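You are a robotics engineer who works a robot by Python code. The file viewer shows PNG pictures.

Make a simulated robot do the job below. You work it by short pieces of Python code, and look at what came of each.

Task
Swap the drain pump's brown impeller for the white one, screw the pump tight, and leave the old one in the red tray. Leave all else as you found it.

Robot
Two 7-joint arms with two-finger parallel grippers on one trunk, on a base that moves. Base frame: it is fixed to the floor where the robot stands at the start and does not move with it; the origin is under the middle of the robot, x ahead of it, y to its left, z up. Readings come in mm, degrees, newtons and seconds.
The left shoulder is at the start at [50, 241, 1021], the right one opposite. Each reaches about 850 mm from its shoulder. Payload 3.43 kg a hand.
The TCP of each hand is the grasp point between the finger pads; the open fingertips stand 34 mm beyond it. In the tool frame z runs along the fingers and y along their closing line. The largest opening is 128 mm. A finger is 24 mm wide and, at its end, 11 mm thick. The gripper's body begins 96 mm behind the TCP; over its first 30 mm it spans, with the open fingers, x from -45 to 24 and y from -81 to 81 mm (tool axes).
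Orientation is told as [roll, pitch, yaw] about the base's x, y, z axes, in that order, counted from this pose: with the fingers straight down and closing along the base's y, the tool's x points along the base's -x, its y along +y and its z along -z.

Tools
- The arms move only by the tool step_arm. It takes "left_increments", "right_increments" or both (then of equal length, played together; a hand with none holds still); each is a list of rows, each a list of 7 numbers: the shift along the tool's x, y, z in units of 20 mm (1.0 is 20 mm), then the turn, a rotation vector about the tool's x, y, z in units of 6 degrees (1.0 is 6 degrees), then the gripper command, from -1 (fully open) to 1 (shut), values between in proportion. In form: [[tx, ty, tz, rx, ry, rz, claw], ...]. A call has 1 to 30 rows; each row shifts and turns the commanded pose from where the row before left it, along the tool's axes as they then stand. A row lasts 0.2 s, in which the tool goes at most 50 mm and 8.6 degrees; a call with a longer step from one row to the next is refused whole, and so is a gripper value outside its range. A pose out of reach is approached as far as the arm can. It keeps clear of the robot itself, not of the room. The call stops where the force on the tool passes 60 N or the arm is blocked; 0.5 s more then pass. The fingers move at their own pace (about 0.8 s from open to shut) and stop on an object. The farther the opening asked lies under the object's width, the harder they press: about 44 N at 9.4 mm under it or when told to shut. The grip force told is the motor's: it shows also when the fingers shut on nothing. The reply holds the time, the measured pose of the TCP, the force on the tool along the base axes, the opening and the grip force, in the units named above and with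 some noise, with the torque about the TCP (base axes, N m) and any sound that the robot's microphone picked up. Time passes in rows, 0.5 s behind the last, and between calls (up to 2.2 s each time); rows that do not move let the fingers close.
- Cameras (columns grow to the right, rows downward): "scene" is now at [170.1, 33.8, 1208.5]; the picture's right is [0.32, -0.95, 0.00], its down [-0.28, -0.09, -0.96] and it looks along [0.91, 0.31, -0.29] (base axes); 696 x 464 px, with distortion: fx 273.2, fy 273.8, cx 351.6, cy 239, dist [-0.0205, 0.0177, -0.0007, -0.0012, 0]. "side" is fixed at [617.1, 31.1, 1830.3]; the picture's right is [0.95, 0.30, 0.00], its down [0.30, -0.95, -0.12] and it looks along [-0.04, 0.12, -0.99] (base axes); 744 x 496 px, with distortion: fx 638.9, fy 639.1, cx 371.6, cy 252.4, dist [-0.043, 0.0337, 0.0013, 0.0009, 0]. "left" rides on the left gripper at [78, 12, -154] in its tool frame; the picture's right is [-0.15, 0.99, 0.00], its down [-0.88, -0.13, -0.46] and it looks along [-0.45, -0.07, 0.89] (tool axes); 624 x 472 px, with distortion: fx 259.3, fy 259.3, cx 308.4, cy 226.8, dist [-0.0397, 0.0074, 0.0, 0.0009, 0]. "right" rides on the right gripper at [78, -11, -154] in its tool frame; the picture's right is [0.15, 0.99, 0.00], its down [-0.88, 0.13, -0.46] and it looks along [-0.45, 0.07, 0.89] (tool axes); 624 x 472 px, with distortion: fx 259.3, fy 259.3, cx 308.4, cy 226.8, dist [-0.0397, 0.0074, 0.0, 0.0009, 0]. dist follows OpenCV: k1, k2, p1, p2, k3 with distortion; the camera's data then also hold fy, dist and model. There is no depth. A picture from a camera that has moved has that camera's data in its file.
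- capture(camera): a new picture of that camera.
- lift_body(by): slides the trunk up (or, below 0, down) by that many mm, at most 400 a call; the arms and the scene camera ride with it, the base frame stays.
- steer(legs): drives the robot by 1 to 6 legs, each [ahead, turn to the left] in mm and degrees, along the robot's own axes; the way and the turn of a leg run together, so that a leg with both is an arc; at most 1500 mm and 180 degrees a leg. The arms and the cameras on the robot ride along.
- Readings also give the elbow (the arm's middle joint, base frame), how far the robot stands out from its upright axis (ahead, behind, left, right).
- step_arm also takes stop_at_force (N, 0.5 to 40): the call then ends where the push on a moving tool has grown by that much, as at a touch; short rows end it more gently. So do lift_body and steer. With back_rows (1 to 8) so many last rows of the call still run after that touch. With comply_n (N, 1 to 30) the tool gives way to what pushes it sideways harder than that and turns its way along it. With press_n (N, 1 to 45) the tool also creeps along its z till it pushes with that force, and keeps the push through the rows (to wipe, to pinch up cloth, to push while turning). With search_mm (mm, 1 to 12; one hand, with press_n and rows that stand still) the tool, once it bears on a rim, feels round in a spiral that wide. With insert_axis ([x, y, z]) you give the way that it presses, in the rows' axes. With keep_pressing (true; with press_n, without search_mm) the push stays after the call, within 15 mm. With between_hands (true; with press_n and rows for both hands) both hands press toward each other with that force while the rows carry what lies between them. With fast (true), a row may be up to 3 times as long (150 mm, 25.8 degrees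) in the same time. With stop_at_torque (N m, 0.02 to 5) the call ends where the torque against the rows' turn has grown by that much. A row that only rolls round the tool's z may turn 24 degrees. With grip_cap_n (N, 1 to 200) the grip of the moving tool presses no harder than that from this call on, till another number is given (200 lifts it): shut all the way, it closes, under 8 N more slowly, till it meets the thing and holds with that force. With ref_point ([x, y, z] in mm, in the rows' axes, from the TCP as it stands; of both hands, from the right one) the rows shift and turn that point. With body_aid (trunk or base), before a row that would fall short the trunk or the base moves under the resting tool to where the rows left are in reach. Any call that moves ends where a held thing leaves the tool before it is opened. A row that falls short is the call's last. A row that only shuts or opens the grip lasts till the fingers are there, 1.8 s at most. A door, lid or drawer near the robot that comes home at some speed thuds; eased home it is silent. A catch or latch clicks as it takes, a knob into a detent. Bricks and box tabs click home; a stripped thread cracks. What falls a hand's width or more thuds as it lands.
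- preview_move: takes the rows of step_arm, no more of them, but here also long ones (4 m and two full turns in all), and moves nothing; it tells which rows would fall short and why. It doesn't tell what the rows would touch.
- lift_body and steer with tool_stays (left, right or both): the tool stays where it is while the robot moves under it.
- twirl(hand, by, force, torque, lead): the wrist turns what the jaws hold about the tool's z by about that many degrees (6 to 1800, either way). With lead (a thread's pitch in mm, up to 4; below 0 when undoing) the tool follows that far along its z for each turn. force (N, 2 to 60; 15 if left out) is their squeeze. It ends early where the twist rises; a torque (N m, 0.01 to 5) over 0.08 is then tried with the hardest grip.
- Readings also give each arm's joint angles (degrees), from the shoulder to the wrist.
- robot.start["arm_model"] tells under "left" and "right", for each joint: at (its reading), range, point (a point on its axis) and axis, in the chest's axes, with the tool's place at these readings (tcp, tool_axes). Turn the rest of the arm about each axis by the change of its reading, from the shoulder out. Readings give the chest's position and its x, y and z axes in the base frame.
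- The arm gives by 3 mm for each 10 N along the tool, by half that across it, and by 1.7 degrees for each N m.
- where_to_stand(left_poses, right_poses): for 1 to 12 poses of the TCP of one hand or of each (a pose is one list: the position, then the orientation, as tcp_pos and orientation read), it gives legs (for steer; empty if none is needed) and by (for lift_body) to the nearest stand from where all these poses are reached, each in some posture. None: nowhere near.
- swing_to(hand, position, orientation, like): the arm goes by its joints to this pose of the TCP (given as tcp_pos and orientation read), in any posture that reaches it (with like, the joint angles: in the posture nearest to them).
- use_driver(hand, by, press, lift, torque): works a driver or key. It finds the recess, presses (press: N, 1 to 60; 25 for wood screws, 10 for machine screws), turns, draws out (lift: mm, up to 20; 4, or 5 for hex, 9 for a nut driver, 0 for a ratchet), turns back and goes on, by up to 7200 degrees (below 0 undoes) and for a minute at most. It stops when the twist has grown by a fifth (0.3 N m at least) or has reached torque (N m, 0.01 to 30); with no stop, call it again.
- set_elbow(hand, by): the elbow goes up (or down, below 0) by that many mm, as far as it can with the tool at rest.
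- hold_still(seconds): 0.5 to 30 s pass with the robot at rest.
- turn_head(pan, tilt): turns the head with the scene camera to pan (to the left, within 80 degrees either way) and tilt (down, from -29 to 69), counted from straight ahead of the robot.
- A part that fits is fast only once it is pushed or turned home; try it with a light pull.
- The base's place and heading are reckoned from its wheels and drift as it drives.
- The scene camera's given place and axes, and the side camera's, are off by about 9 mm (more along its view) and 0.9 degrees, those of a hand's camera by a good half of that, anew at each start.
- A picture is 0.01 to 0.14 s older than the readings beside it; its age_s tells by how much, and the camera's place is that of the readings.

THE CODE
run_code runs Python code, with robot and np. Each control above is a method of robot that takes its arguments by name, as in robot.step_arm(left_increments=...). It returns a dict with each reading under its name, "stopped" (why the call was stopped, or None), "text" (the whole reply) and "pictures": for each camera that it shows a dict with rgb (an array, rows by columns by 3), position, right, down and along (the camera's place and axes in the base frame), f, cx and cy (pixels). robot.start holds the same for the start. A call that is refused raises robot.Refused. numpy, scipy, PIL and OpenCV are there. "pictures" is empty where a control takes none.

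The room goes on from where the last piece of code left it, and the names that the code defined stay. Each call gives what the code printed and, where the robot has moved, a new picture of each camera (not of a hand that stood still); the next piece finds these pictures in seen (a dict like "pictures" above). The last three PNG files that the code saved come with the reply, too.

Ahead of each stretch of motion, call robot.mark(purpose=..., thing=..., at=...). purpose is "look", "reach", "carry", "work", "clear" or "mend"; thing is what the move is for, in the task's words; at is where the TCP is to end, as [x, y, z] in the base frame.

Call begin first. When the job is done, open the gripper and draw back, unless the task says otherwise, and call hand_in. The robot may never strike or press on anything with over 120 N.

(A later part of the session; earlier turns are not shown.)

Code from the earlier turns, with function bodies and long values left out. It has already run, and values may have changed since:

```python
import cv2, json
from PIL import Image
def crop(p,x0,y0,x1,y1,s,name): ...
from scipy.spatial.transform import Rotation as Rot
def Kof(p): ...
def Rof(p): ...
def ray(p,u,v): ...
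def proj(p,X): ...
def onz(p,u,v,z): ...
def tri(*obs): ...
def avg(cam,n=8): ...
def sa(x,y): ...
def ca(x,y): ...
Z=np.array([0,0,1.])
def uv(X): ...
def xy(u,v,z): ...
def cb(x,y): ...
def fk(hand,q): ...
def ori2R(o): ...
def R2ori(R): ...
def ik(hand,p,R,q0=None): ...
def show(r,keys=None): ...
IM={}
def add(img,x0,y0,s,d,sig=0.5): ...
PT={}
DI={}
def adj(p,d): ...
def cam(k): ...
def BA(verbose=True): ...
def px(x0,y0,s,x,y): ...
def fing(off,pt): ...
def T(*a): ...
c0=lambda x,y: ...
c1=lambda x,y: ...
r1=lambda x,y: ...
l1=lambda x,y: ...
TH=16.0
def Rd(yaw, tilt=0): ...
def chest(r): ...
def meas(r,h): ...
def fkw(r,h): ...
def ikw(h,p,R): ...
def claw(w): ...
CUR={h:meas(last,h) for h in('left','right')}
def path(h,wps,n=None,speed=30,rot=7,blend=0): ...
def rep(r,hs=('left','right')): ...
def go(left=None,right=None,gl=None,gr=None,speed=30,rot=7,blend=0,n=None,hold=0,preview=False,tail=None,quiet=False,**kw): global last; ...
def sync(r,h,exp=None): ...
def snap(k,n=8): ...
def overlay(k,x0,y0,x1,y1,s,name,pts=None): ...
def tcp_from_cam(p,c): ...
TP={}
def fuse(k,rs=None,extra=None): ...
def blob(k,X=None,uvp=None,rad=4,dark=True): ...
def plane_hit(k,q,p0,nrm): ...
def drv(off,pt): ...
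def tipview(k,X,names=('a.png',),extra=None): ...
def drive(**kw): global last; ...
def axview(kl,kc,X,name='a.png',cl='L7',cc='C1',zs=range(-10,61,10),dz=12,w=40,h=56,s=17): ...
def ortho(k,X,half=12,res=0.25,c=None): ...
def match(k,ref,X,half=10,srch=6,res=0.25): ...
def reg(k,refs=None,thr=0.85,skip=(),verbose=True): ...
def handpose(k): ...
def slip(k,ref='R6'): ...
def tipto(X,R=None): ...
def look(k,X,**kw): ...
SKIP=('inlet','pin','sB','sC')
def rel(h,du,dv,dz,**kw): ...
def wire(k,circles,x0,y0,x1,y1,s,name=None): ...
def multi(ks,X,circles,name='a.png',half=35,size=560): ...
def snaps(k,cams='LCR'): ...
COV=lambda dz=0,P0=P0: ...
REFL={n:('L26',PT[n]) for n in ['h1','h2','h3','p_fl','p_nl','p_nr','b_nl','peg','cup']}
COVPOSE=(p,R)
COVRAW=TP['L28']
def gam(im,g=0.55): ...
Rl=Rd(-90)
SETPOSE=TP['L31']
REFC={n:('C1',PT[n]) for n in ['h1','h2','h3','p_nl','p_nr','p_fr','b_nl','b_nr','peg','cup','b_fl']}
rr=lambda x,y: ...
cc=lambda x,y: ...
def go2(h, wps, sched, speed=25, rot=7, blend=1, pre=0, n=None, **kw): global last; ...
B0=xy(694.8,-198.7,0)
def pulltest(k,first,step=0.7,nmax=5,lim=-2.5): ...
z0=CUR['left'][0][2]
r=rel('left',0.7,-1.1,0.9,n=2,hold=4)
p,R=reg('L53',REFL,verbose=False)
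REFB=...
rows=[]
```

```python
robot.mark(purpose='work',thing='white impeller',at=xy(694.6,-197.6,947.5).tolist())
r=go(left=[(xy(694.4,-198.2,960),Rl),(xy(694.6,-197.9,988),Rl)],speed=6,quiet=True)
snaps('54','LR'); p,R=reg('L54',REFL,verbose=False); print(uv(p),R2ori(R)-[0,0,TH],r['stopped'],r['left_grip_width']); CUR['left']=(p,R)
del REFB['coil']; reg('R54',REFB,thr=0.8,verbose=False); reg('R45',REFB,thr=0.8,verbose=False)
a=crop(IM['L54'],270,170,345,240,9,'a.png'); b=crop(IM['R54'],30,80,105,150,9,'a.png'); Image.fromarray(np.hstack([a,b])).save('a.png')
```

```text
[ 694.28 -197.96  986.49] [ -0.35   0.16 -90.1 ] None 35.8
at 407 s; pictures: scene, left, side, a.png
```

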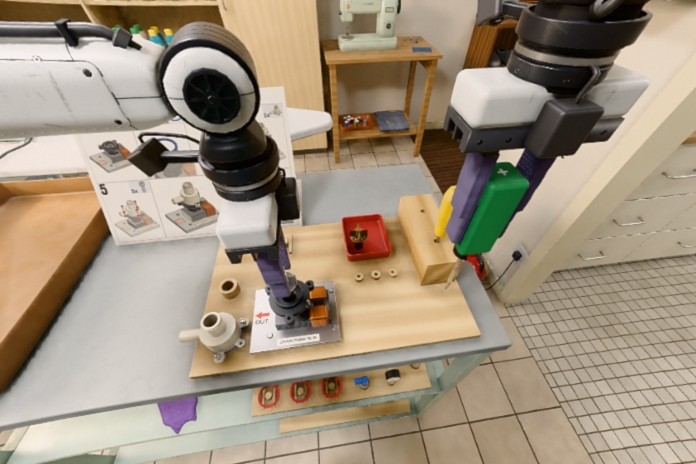

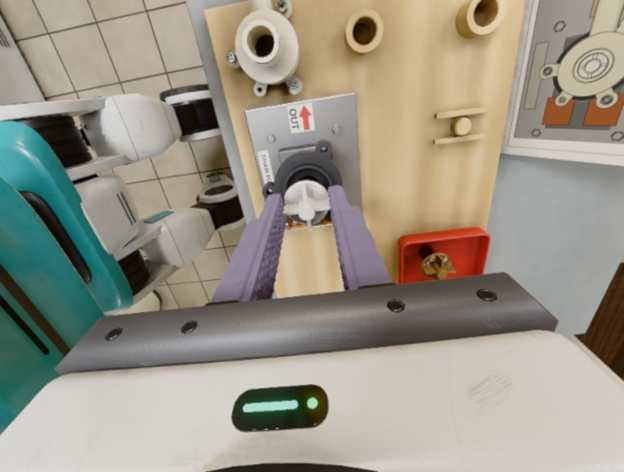

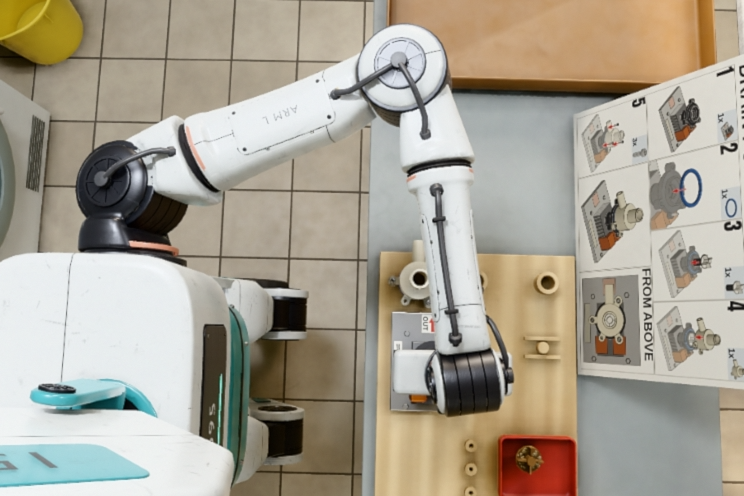

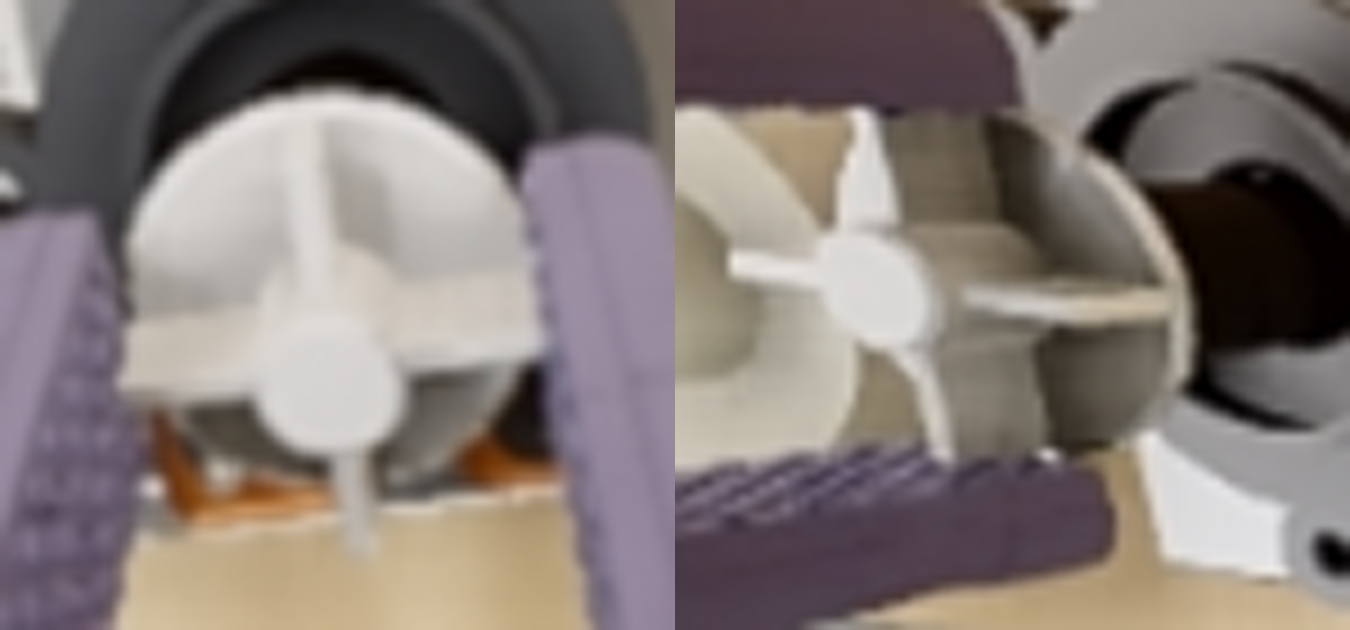

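```python
X,e=T(('L54',px(270,170,9,333,385)),('R54',px(30,80,9,872-675,291))); print(X-uv(CUR['left'][0]))
r=go(left=[(xy(694.7,-197.8,982),Rl),(xy(694.7,-197.8,944.5),Rl)],speed=3.5,stop_at_force=3.5)
if abs(r['left_tcp_pos'][2]-947.8)<2:
    snaps('55','L'); CUR['left']=reg('L55',REFL,verbose=False); print(uv(CUR['left'][0]))
    r=go(left=[(CUR['left'][0]+0.5*Z,None)],gl=claw(46),n=1,hold=1,quiet=True)
    r=go(left=[(xy(694.7,-198.6,968),Rl)],n=3,quiet=True)
    r=go2('left',[(xy(694.7,-198.6,965),Rl)],{0:1.0},n=3,blend=0)
    snaps('56'); p,R=reg('L56',REFL,verbose=False); CUR['left']=(p,R); print(uv(p)); reg('R56',REFB,thr=0.8,verbose=False)
    multi(['L56','R56'],B0+915*Z,[(B0+926.8*Z,6)],half=45,size=700)
```

```text
[ -0.13  -1.07 -20.47]
t 410.3 stopped: None chest [ 297.14 -248.34 1170.9 ]
  left [ 695.22 -196.19  948.3 ] fk [ 694.5  -197.54  947.54] cur [ 694.86 -197.32  945.64] [  0.   -0.2 -90. ] F [-1.03 -1.36  1.7 ] T [-0.2   0.07  0.  ] w 35.8 43.9 [ 99.  24. -98. 107.  97. -84.  -8.]
   left joints allow a turn about the tool's z of : [160.0, -180.0]
[ 695.02 -197.75  947.91]
t 413.2 stopped: None chest [ 297.39 -248.2  1170.9 ]
  left [ 695.05 -198.54  964.4 ] fk [ 693.55 -199.2   963.92] cur [ 694.8  -198.58  964.82] [  0.1   0.4 -89.9] F [ 0.33  0.42 -0.2 ] T [ 0.02  0.03 -0.02] w 0.1 30.0 [100.  24. -96. 107.  98. -86.  -7.]
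   left joints allow a turn about the tool's z of : [160.0, -180.0]
[ 693.87 -199.2   964.12]
L56 origin 254 143 scale 7
R56 origin 49 68 scale 9
at 413 s; pictures: scene, left, side, a.png
```

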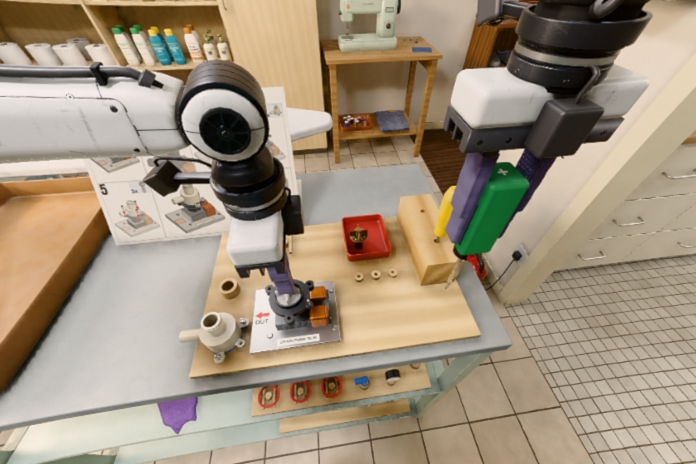

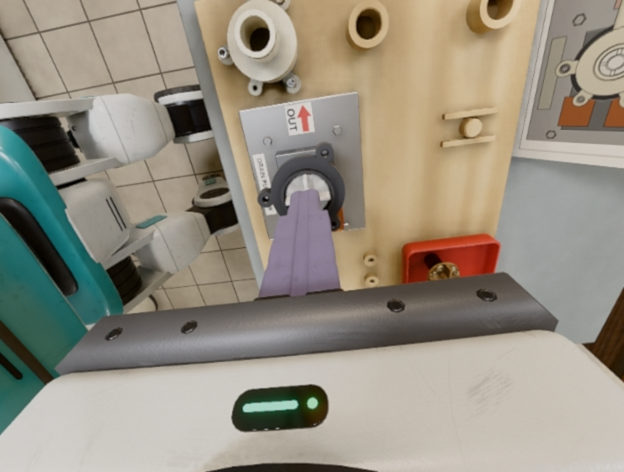

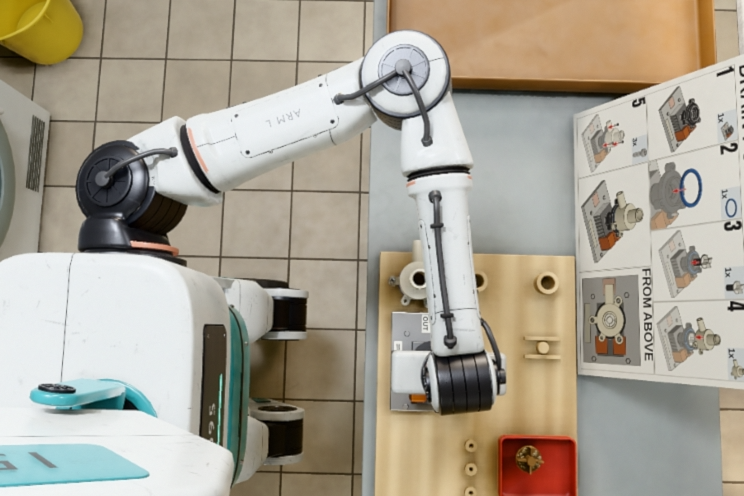

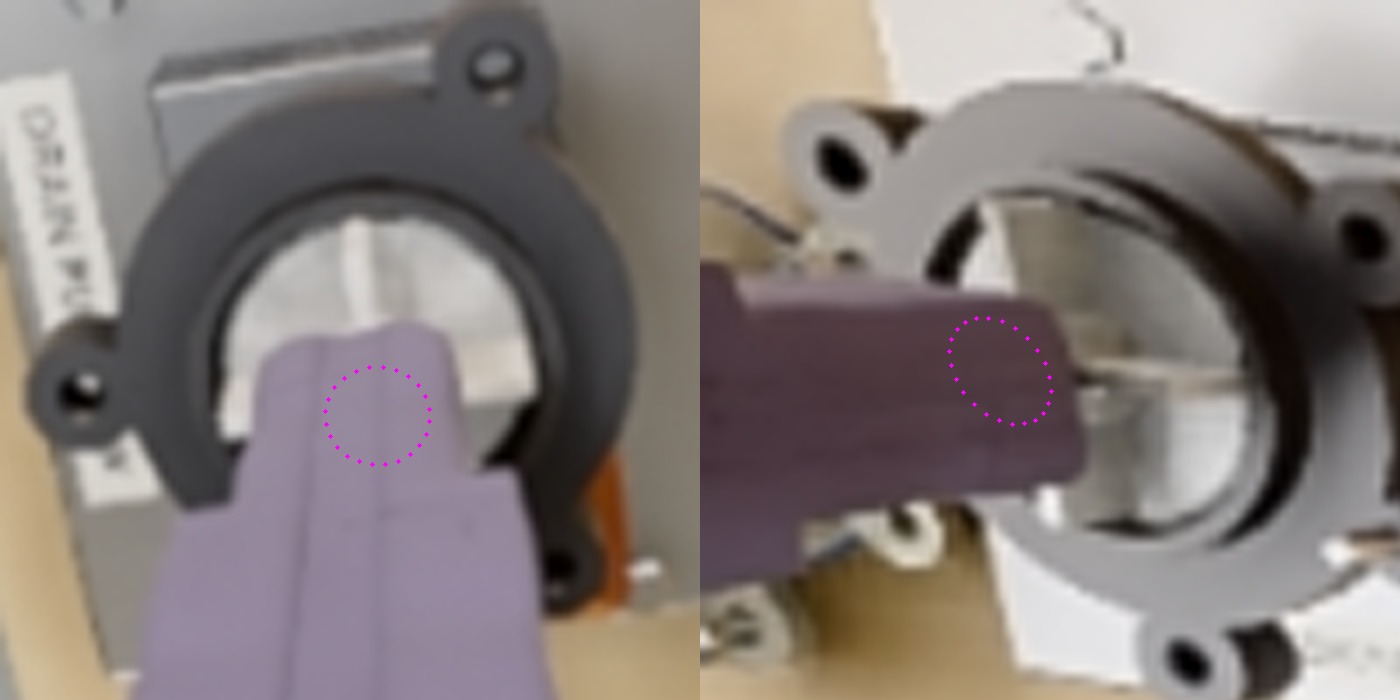

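```python
r=go(left=[(xy(694.6,-198.7,958),Rl)],speed=1.5,stop_at_force=3)
snaps('57','L'); p,R=reg('L57',REFL,verbose=False); CUR['left']=(p,R); print(uv(p))
r=rel('left',-0.4,0.7,0,n=2,hold=4,press_n=35)
snaps('58','L'); p,R=reg('L58',REFL,verbose=False); CUR['left']=(p,R); print(uv(p))
```

```text
t 414.8 stopped: stopped in row 5 (left hand): the force on the tool changed by as much as was asked; the commanded pose now lies on the row's line, as far along as the tool got chest [ 297.29 -248.18 1170.9 ]
  left [ 695.65 -198.62  961.4 ] fk [ 694.75 -198.55  961.77] cur [ 695.65 -198.62  961.4 ] [  0.   -0.1 -89.9] F [0.09 0.29 1.  ] T [0.04 0.01 0.01] w 0.1 29.7 [100.  24. -96. 107.  98. -85.  -8.]
   left joints allow a turn about the tool's z of : [160.0, -180.0]
   stopped in row 5 (left hand) : the force on the tool changed by as much as was asked; the commanded pose now lies on the row's line, as far along as the tool got
[ 694.67 -199.17  961.64]
t 416.1 stopped: None chest [ 296.03 -248.22 1170.5 ]
  left [ 695.36 -198.53  961.3 ] fk [ 695.2  -199.04  961.51] cur [ 695.36 -198.53  961.3 ] [  0.5  -0.1 -89.9] F [-1.93  1.93 34.5 ] T [0.15 0.11 0.05] w 0.1 30.0 [100.  24. -96. 107.  98. -85.  -7.]
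   left_mean force : [-2.47, 2.12, 33.33]
   right_mean force : [0.23, 0.25, -3.16]
   left joints allow a turn about the tool's z of : [160.0, -180.0]
[ 694.51 -199.14  961.67]
at 416 s; pictures: scene, side
```

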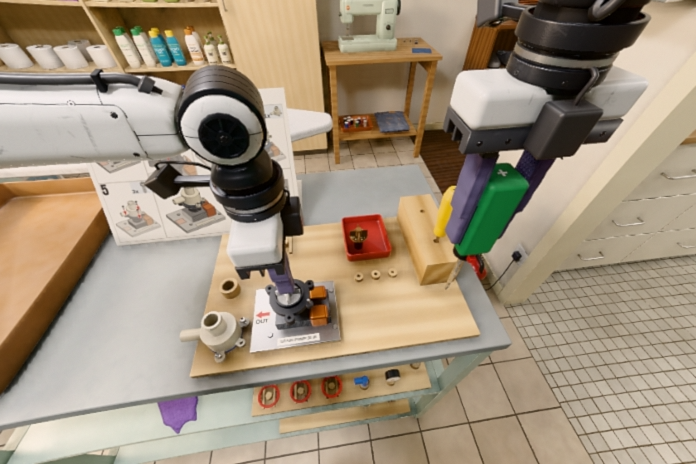

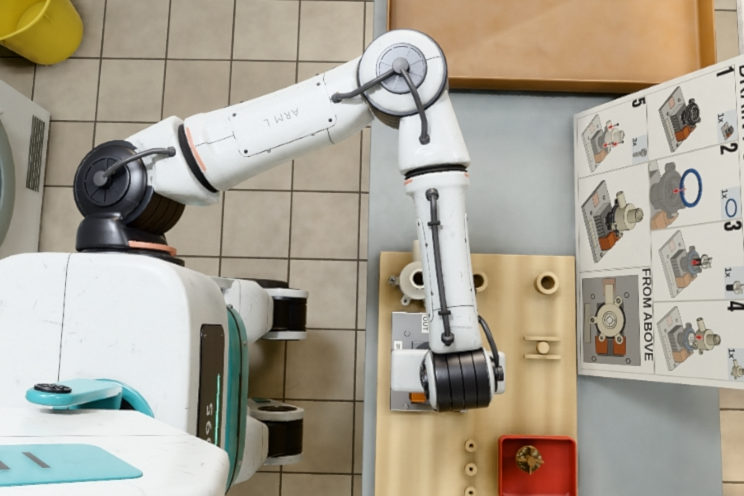

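```python
CUR['left']=(CUR['left'][0]-15.5*Z,CUR['left'][1])
robot.mark(purpose='reach',thing='pump cover',at=SETPOSE[0].tolist())
r=go2('left',[(xy(694.5,-198.5,992),Rl),(xy(682,-120,985),Rl),(xy(675.5,-75.8,960),Rl),(xy(675.5,-75.8,912),Rl)],{3:claw(72)},speed=22)
snaps('59'); reg('R59',REFB,thr=0.8,verbose=False); reg('C59',REFC,verbose=False)
multi(['C59','R59'],B0+915*Z,[(B0+926.8*Z,6)],half=45,size=700)
DI['L32']=np.array([0.54,2.25,1.2,-0.03,0.08,0.28]); c=cam('L32')
REF2={n:('L32',PT[n]) for n in ['b_nl','cup','p_nl','peg']}; REF2['arrow']=('L32',onz(c,343,260,843.5)); REF2['inlet']=('L32',onz(c,306,226,896)); REF2['lugB']=('L32',onz(c,325,155,842))
p,R=reg('L59',REF2,thr=0.7); print(uv(p),uv(handpose('L32')[0]),uv(TP['L59'][0]),uv(TP['L32'][0]))
```

```text
t 419.0 stopped: None chest [ 297.86 -247.3  1171.2 ]
  left [673.52 -72.64 911.2 ] fk [673.49 -72.21 911.33] cur [674.91 -74.85 911.76] [ -0.4  -0.1 -89.5] F [ 0.81 -0.45 -0.6 ] T [ 0.03 -0.04 -0.08] w 71.9 0.1 [  94.   48. -100.  122.   90.  -83.  -16.]
   left joints allow a turn about the tool's z of : [150.0, -180.0]
C59 origin 259 264 scale 12
R59 origin 49 68 scale 9
L59 [ 0.75  2.01  0.52 -0.12  0.    0.3 ] {'b_nl': [0.2, -0.3], 'cup': [-0.1, 0.1], 'p_nl': [-0.2, -0.0], 'peg': [0.1, -0.1], 'arrow': [-0.0, 0.1], 'inlet': [0.0, -0.0], 'lugB': [0.1, 0.3]}
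[673.64 -74.94 911.73] [675.84 -78.55 886.5 ] [673.22 -72.5  911.13] [675.46 -75.83 886.51]
at 419 s; pictures: scene, left, side, a.png
```

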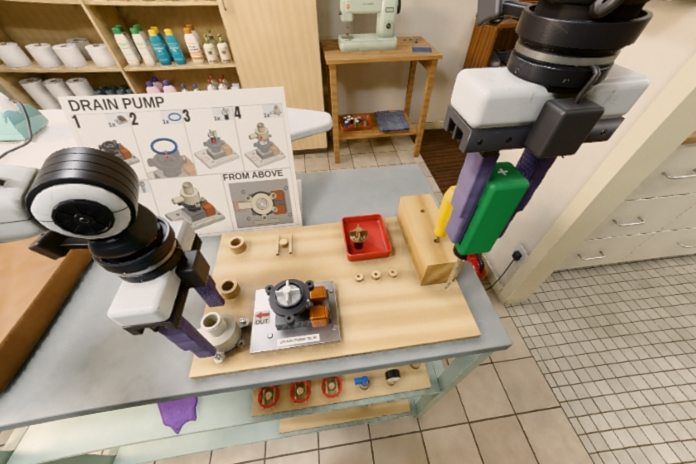

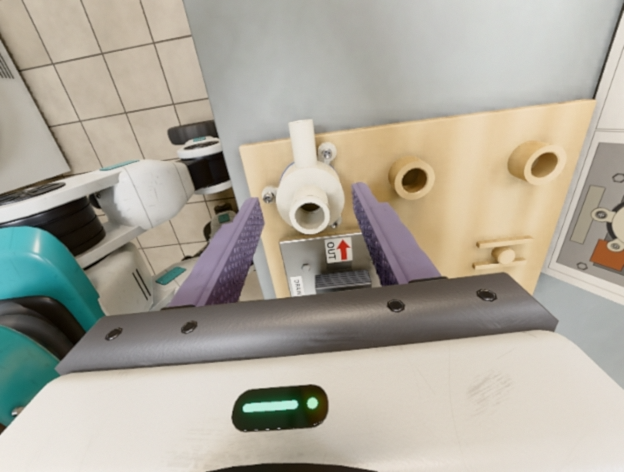

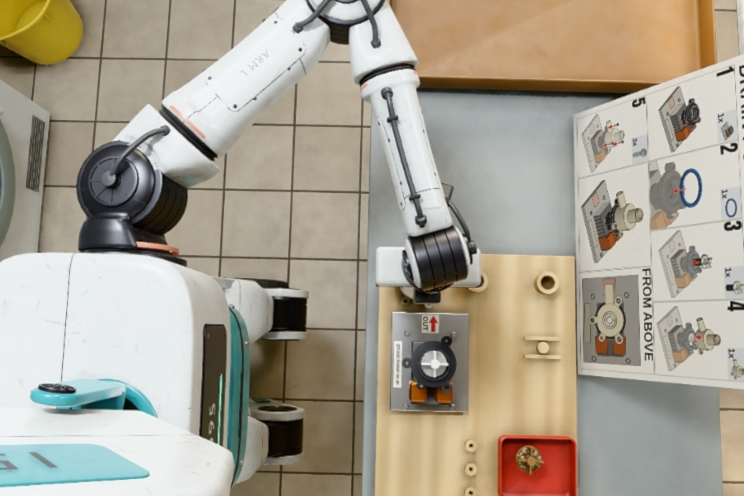

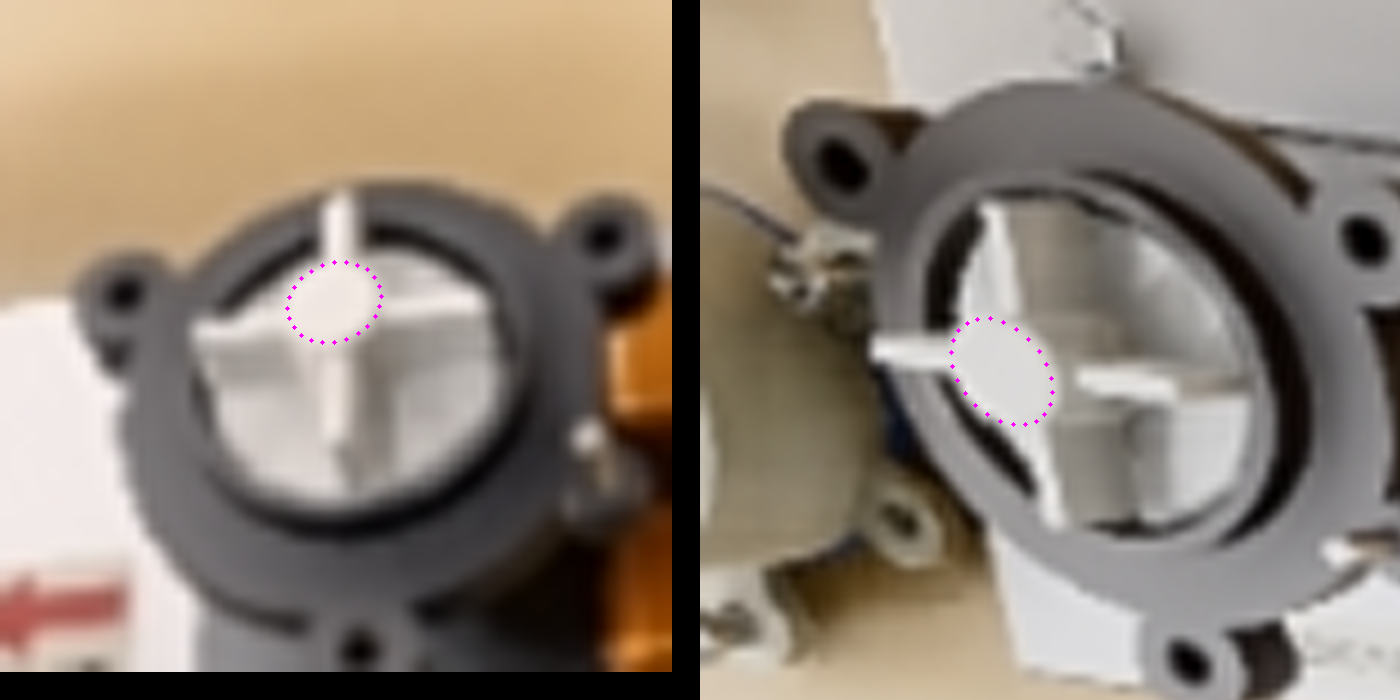

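```python
CUR['left']=handpose('L59'); g=handpose('L32')
r=go(left=[(g[0]+12*Z,g[1]),g],speed=6)
snaps('60','L'); p,R=reg('L60',REF2,thr=0.7); print(uv(p-g[0]),R2ori(R)-R2ori(g[1])); CUR['left']=(p,R)
if np.linalg.norm(p-g[0])<2:
    r=go(left=[(p,None)],gl=1,n=1,hold=2,grip_cap_n=20)
    snaps('61','L')
    robot.mark(purpose='carry',thing='pump cover',at=COVRAW[0].tolist())
    r=rel('left',0,0,16,speed=5)
    snaps('62')
    Image.fromarray(np.hstack([crop(IM[k],255,110,360,255,6,'a.png') for k in('L30','L62')])).save('a.png')
    Image.fromarray(np.hstack([gam(crop(IM[k],0,64,90,154,7,'b.png'),0.7) for k in('R30','R62')])).save('b.png')
```

```text
t 420.4 stopped: None chest [ 297.96 -247.33 1171.5 ]
  left [675.59 -77.23 887.6 ] fk [676.15 -77.82 886.84] cur [675.76 -78.15 886.83] [  0.1   0.3 -90. ] F [0.5  0.27 0.3 ] T [-0.02 -0.03  0.  ] w 71.9 0.1 [  93.   46. -103.  121.   86.  -80.  -15.]
   left joints allow a turn about the tool's z of : [150.0, -190.0]
L60 [ 0.88  2.5   0.41 -0.08  0.04  0.24] {'b_nl': [0.2, -0.2], 'cup': [-0.0, 0.0], 'p_nl': [-0.1, 0.0], 'peg': [0.0, 0.0], 'arrow': [0.0, -0.1], 'inlet': [-0.1, 0.1], 'lugB': [0.1, 0.1]}
[-0.1  -1.78  1.19] [-0.11  0.12  0.06]
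at 420 s; pictures: scene, left, side
```

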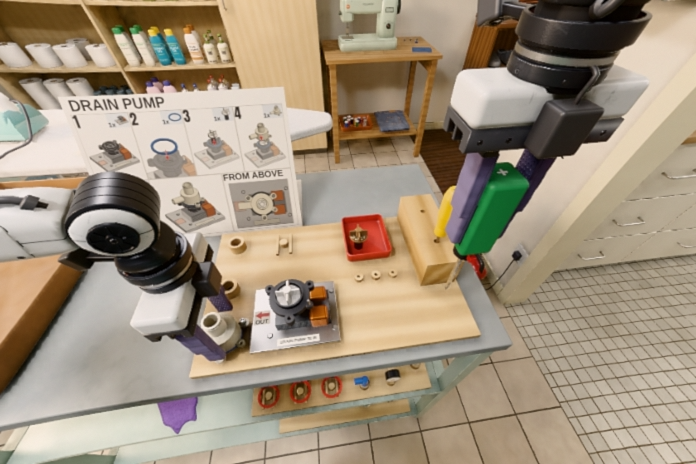

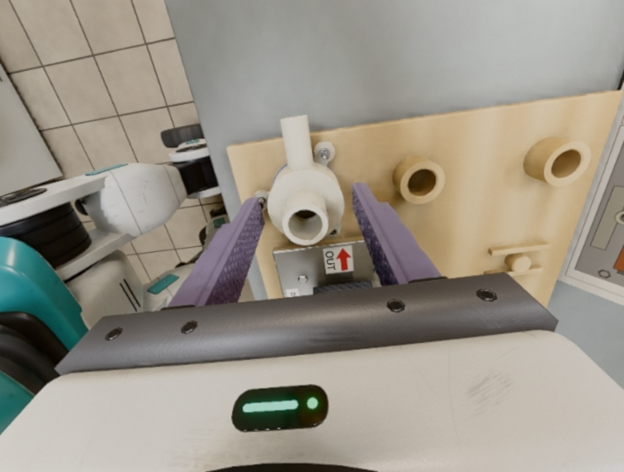

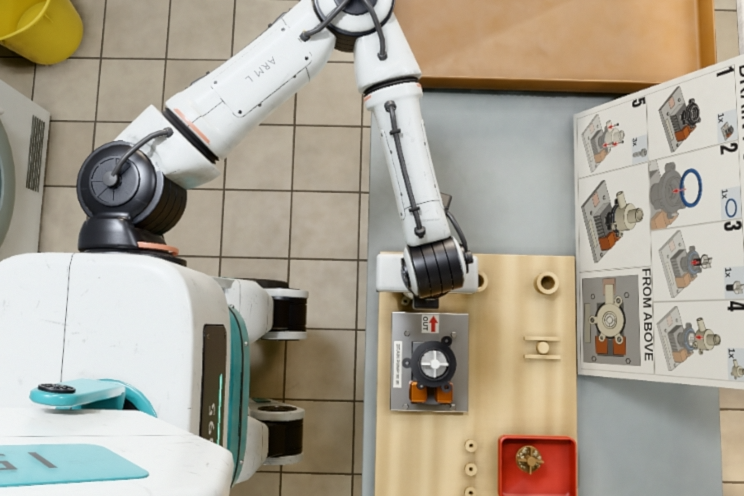

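```python
r=go(left=[(CUR['left'][0],None)],gl=1,n=1,hold=2,grip_cap_n=20)
snaps('61','L'); p,R=reg('L61',REF2,thr=0.7); print(uv(p-g[0]),R2ori(R)-R2ori(g[1]))
robot.mark(purpose='carry',thing='pump cover',at=COVRAW[0].tolist())
r=rel('left',0,0,14,speed=5)
snaps('62')
Image.fromarray(np.hstack([crop(IM[k],255,110,360,255,6,'a.png') for k in('L30','L62')])).save('a.png')
Image.fromarray(np.hstack([gam(crop(IM[k],0,64,90,154,7,'b.png'),0.7) for k in('R30','R62')])).save('b.png')
```

```text
t 422.2 stopped: None chest [ 297.86 -247.3  1171.5 ]
  left [675.62 -77.13 886.7 ] fk [676.37 -77.14 886.82] cur [675.7  -79.37 887.39] [  0.    0.3 -90.4] F [-0.09 -0.29 -0.3 ] T [ 0.   -0.05  0.03] w 56.4 17.0 [  93.   46. -103.  121.   86.  -80.  -16.]
   left_mean force : [0.25, 0.13, 0.3]
   right_mean force : [0.06, 0.13, -3.01]
   left joints allow a turn about the tool's z of : [150.0, -190.0]
L61 [ 0.44  1.84  0.51 -0.09  0.06  0.28] {'b_nl': [0.8, -0.2], 'cup': [0.0, 0.1], 'p_nl': [-4.9, 0.3], 'peg': [-0.0, -0.1], 'arrow': [0.3, -0.3], 'inlet': [-0.3, -0.0], 'lugB': [0.1, 0.3]}
[ 0.02 -0.85  0.65] [-0.17  0.09 -0.39]
t 423.3 stopped: None chest [ 297.96 -247.33 1171.5 ]
  left [675.6  -78.27 901.8 ] fk [676.96 -77.73 902.38] cur [675.67 -79.04 901.52] [  0.    0.3 -90.4] F [ 0.57 -0.17 -0.3 ] T [ 0.03 -0.04  0.01] w 56.4 17.1 [  94.   47. -101.  121.   88.  -82.  -16.]
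   left joints allow a turn about the tool's z of : [150.0, -180.0]
at 423 s; pictures: scene, left, side, a.png, b.png
```

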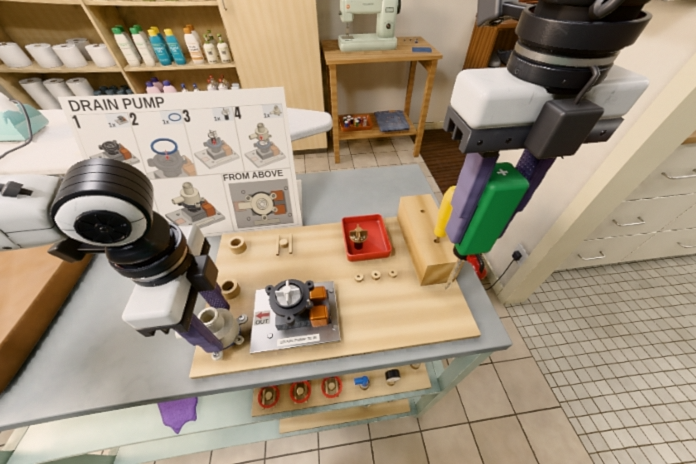

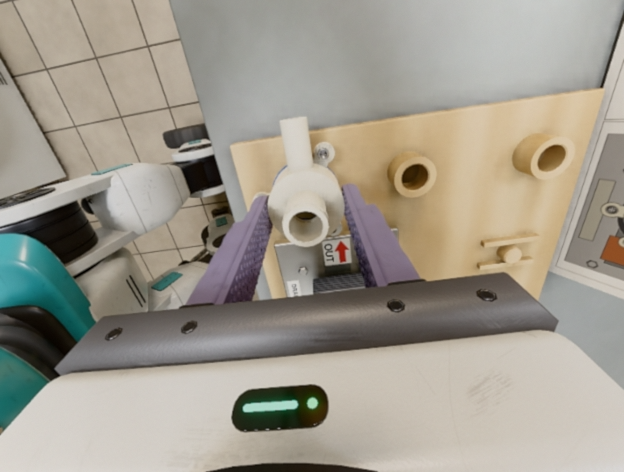

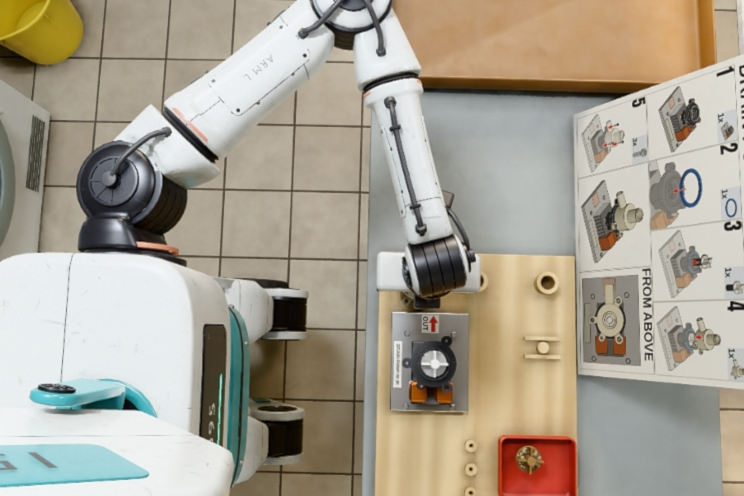

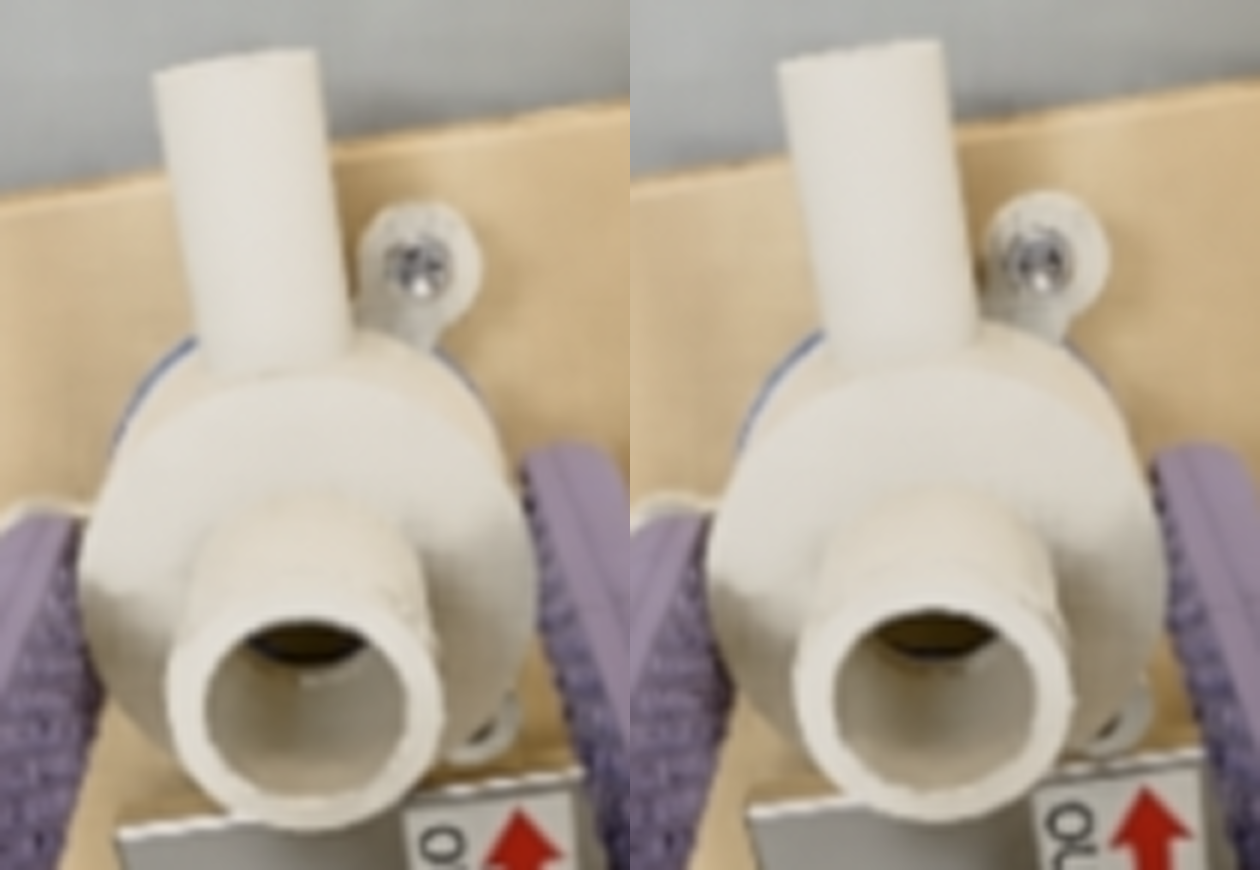

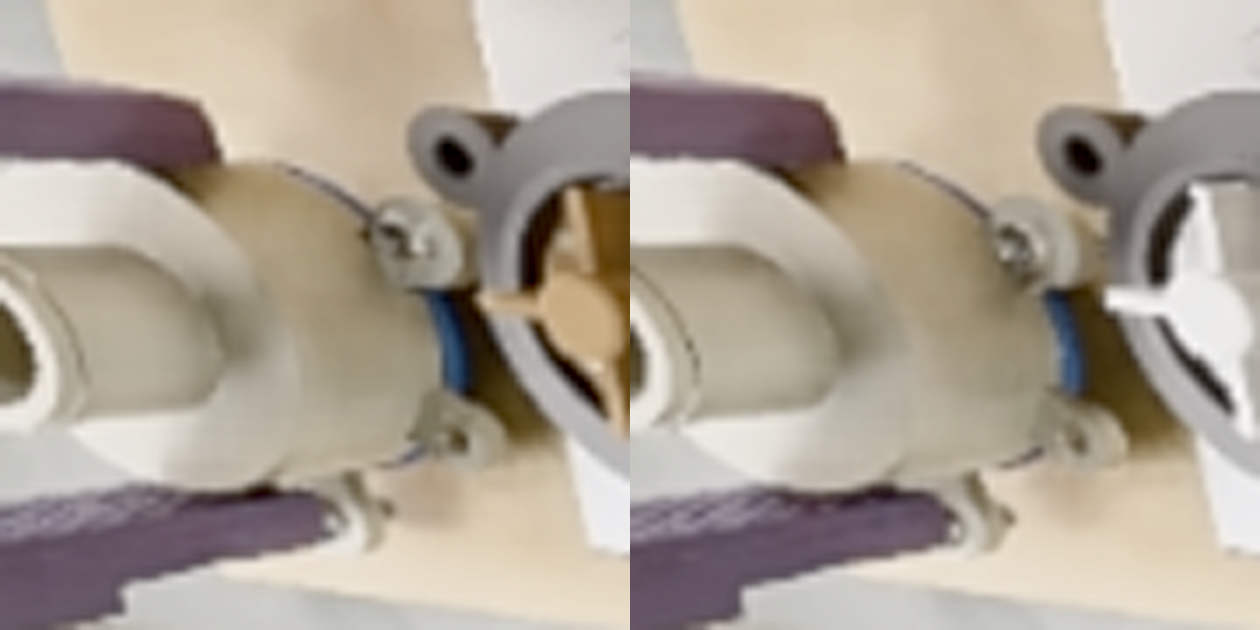

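```python
CUR['left']=TP['L62']
CT=(COVPOSE[0]+xy(0,-0.8,0.65),Rot.from_euler('z',-0.15,degrees=True).as_matrix()@COVPOSE[1])
b=xy(0,0.9,0)
r=go(left=[(xy(675.5,-78,958),Rl),(xy(678,-96,997),Rl),(xy(690,-172,1013),CT[1]),(CT[0]+b+42*Z,CT[1]),(CT[0]+b+27*Z,CT[1]),(CT[0]+b+17*Z,CT[1])],speed=14,blend=1)
snaps('63'); p,R=reg('L63',REFL); CUR['left']=(p,R); print(uv(p-CT[0]),R2ori(R)-R2ori(CT[1]))
Image.fromarray(np.vstack([gam(crop(IM[k],50,75,160,155,8,'a.png'),0.7) for k in('R29','R63')])).save('a.png')
Image.fromarray(np.hstack([gam(crop(IM[k],255,265,325,340,10,'b.png'),0.7) for k in('C29','C63')])).save('b.png')
Image.fromarray(np.hstack([crop(IM[k],250,110,360,255,6,'c.png') for k in('L29','L63')])).save('c.png')
```

```text
t 427.3 stopped: None chest [ 297.93 -247.43 1171.1 ]
  left [ 694.45 -201.6   976.4 ] fk [ 695.2  -200.6   976.17] cur [ 694.49 -200.68  977.46] [  0.6  -0.1 -90. ] F [-0.18 -0.26 -1.1 ] T [-0.01  0.01  0.  ] w 56.4 17.6 [101.  24. -95. 107.  99. -86.  -7.]
   left joints allow a turn about the tool's z of : [160.0, -210.0]
L63 [ 0.65  0.39  0.61 -0.06  0.02  0.1 ] {'p_fl': [-0.5, 0.3], 'p_nl': [-0.2, -0.2], 'peg': [-0.1, 0.1], 'bolt1': [0.1, -0.1], 'bolt2': [0.2, 0.1], 'arrow': [0.1, -0.0], 'lab': [0.1, -0.0], 'rail1': [0.0, 0.2], 'rail2': [0.2, -0.2]}
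[ 0.6  -0.79 14.76] [ 0.28 -0.25  0.34]
at 427 s; pictures: scene, left, side, a.png, b.png, c.png
```

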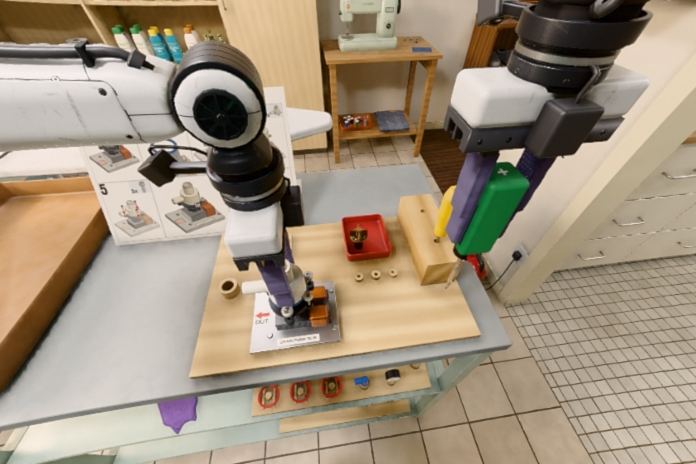

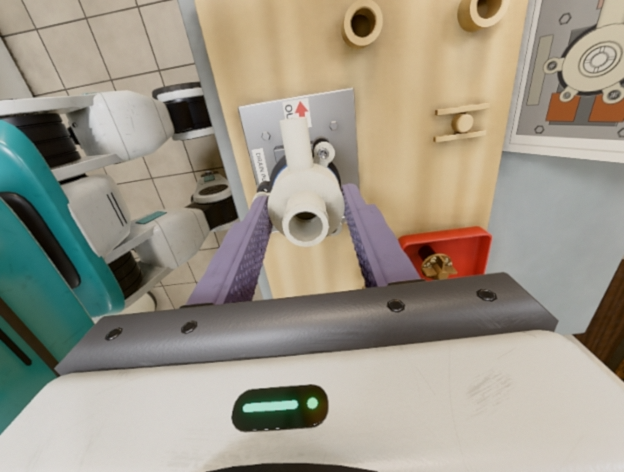

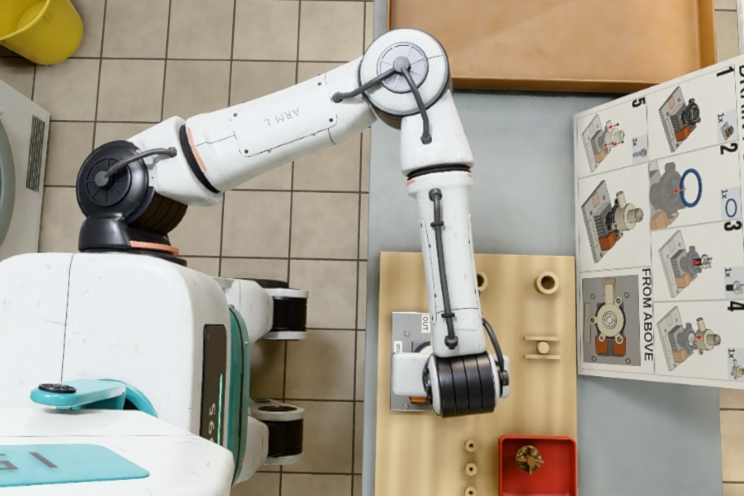

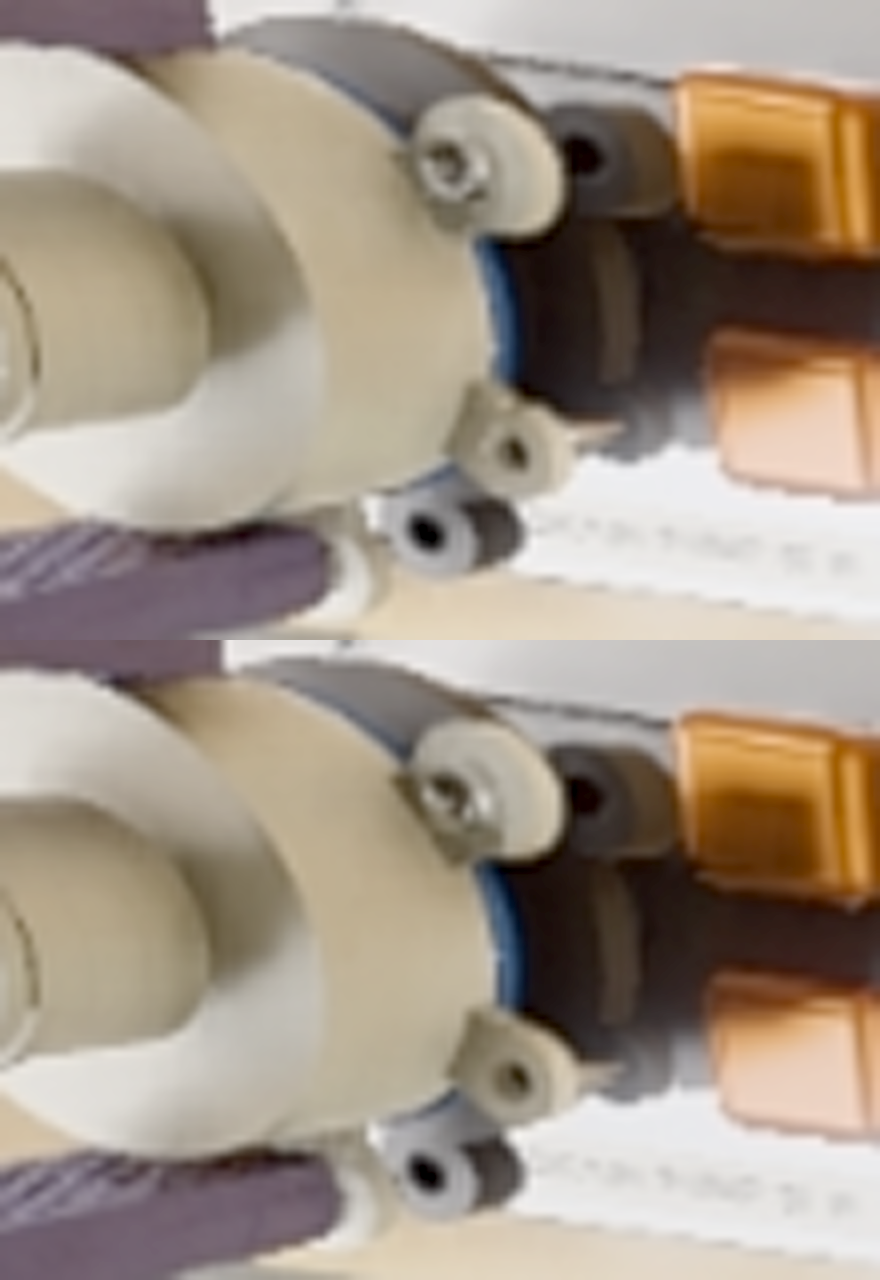

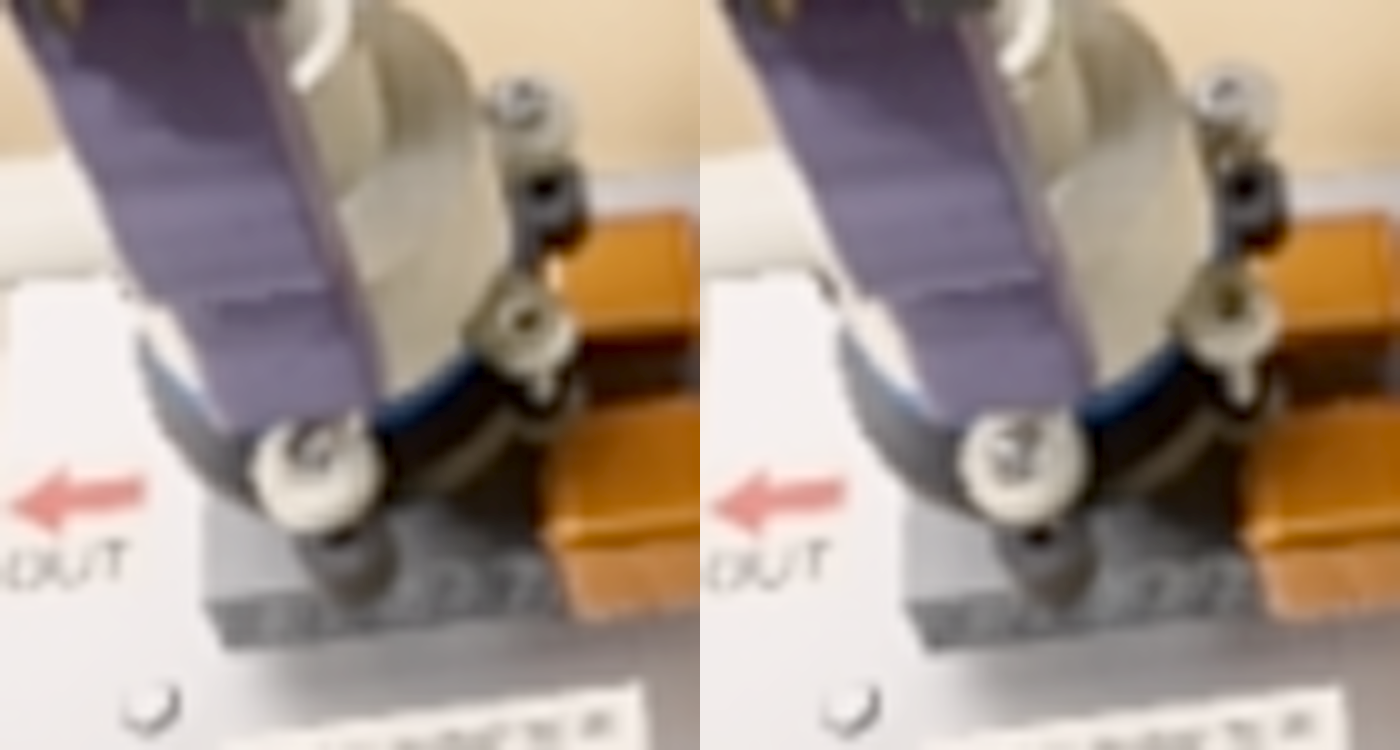

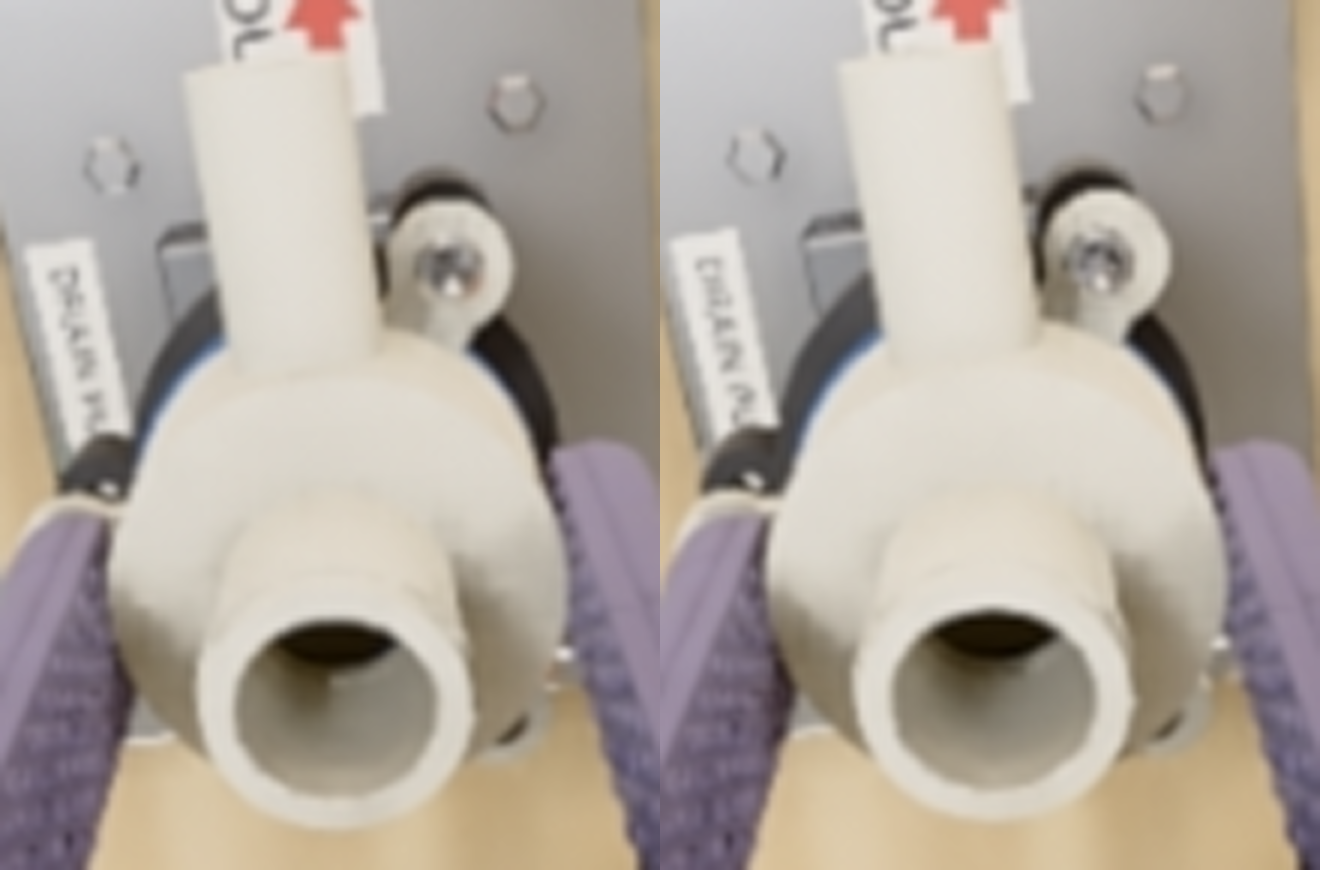

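```python
c_=xy(-0.3,0.2,0)
r=go(left=[(CT[0]+c_+13.5*Z,CT[1]),(CT[0]+c_-3.5*Z,CT[1])],speed=1.3,stop_at_force=3)
snaps('64'); p,R=reg('L64',REFL); CUR['left']=(p,R); print(uv(p-CT[0]),R2ori(R)-R2ori(CT[1]))
Image.fromarray(np.vstack([gam(crop(IM[k],50,75,160,155,8,'a.png'),0.7) for k in('R28','R64')])).save('a.png')
Image.fromarray(np.hstack([gam(crop(IM[k],255,265,325,340,10,'b.png'),0.7) for k in('C28','C64')])).save('b.png')
Image.fromarray(np.hstack([crop(IM[k],250,110,360,255,6,'c.png') for k in('L28','L64')])).save('c.png')
```

```text
t 430.4 stopped: stopped in row 13 (left hand): the force on the tool changed by as much as was asked; the commanded pose now lies on the row's line, as far along as the tool got chest [ 297.96 -247.33 1171.1 ]
  left [ 694.3  -199.99  963.5 ] fk [ 694.77 -199.44  963.84] cur [ 694.3  -199.99  963.5 ] [  0.2   0.2 -90.3] F [-0.02 -0.41 -0.4 ] T [0.   0.01 0.02] w 56.4 17.0 [100.  23. -96. 107.  98. -86.  -7.]
   left joints allow a turn about the tool's z of : [160.0, -180.0]
   stopped in row 13 (left hand) : the force on the tool changed by as much as was asked; the commanded pose now lies on the row's line, as far along as the tool got
L64 [ 0.18  0.35  1.03 -0.06 -0.03  0.09] {'p_fl': [-0.2, 0.3], 'p_nl': [-0.1, -0.1], 'peg': [-0.1, 0.1], 'bolt1': [0.0, 0.0], 'bolt2': [0.0, -0.2], 'arrow': [0.1, 0.1], 'lab': [0.1, -0.1], 'rail1': [-0.0, 0.1], 'rail2': [0.2, -0.1]}
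[-0.34  0.52  2.05] [-0.09  0.09 -0.02]
at 430 s; pictures: scene, left, side, a.png, b.png, c.png
```

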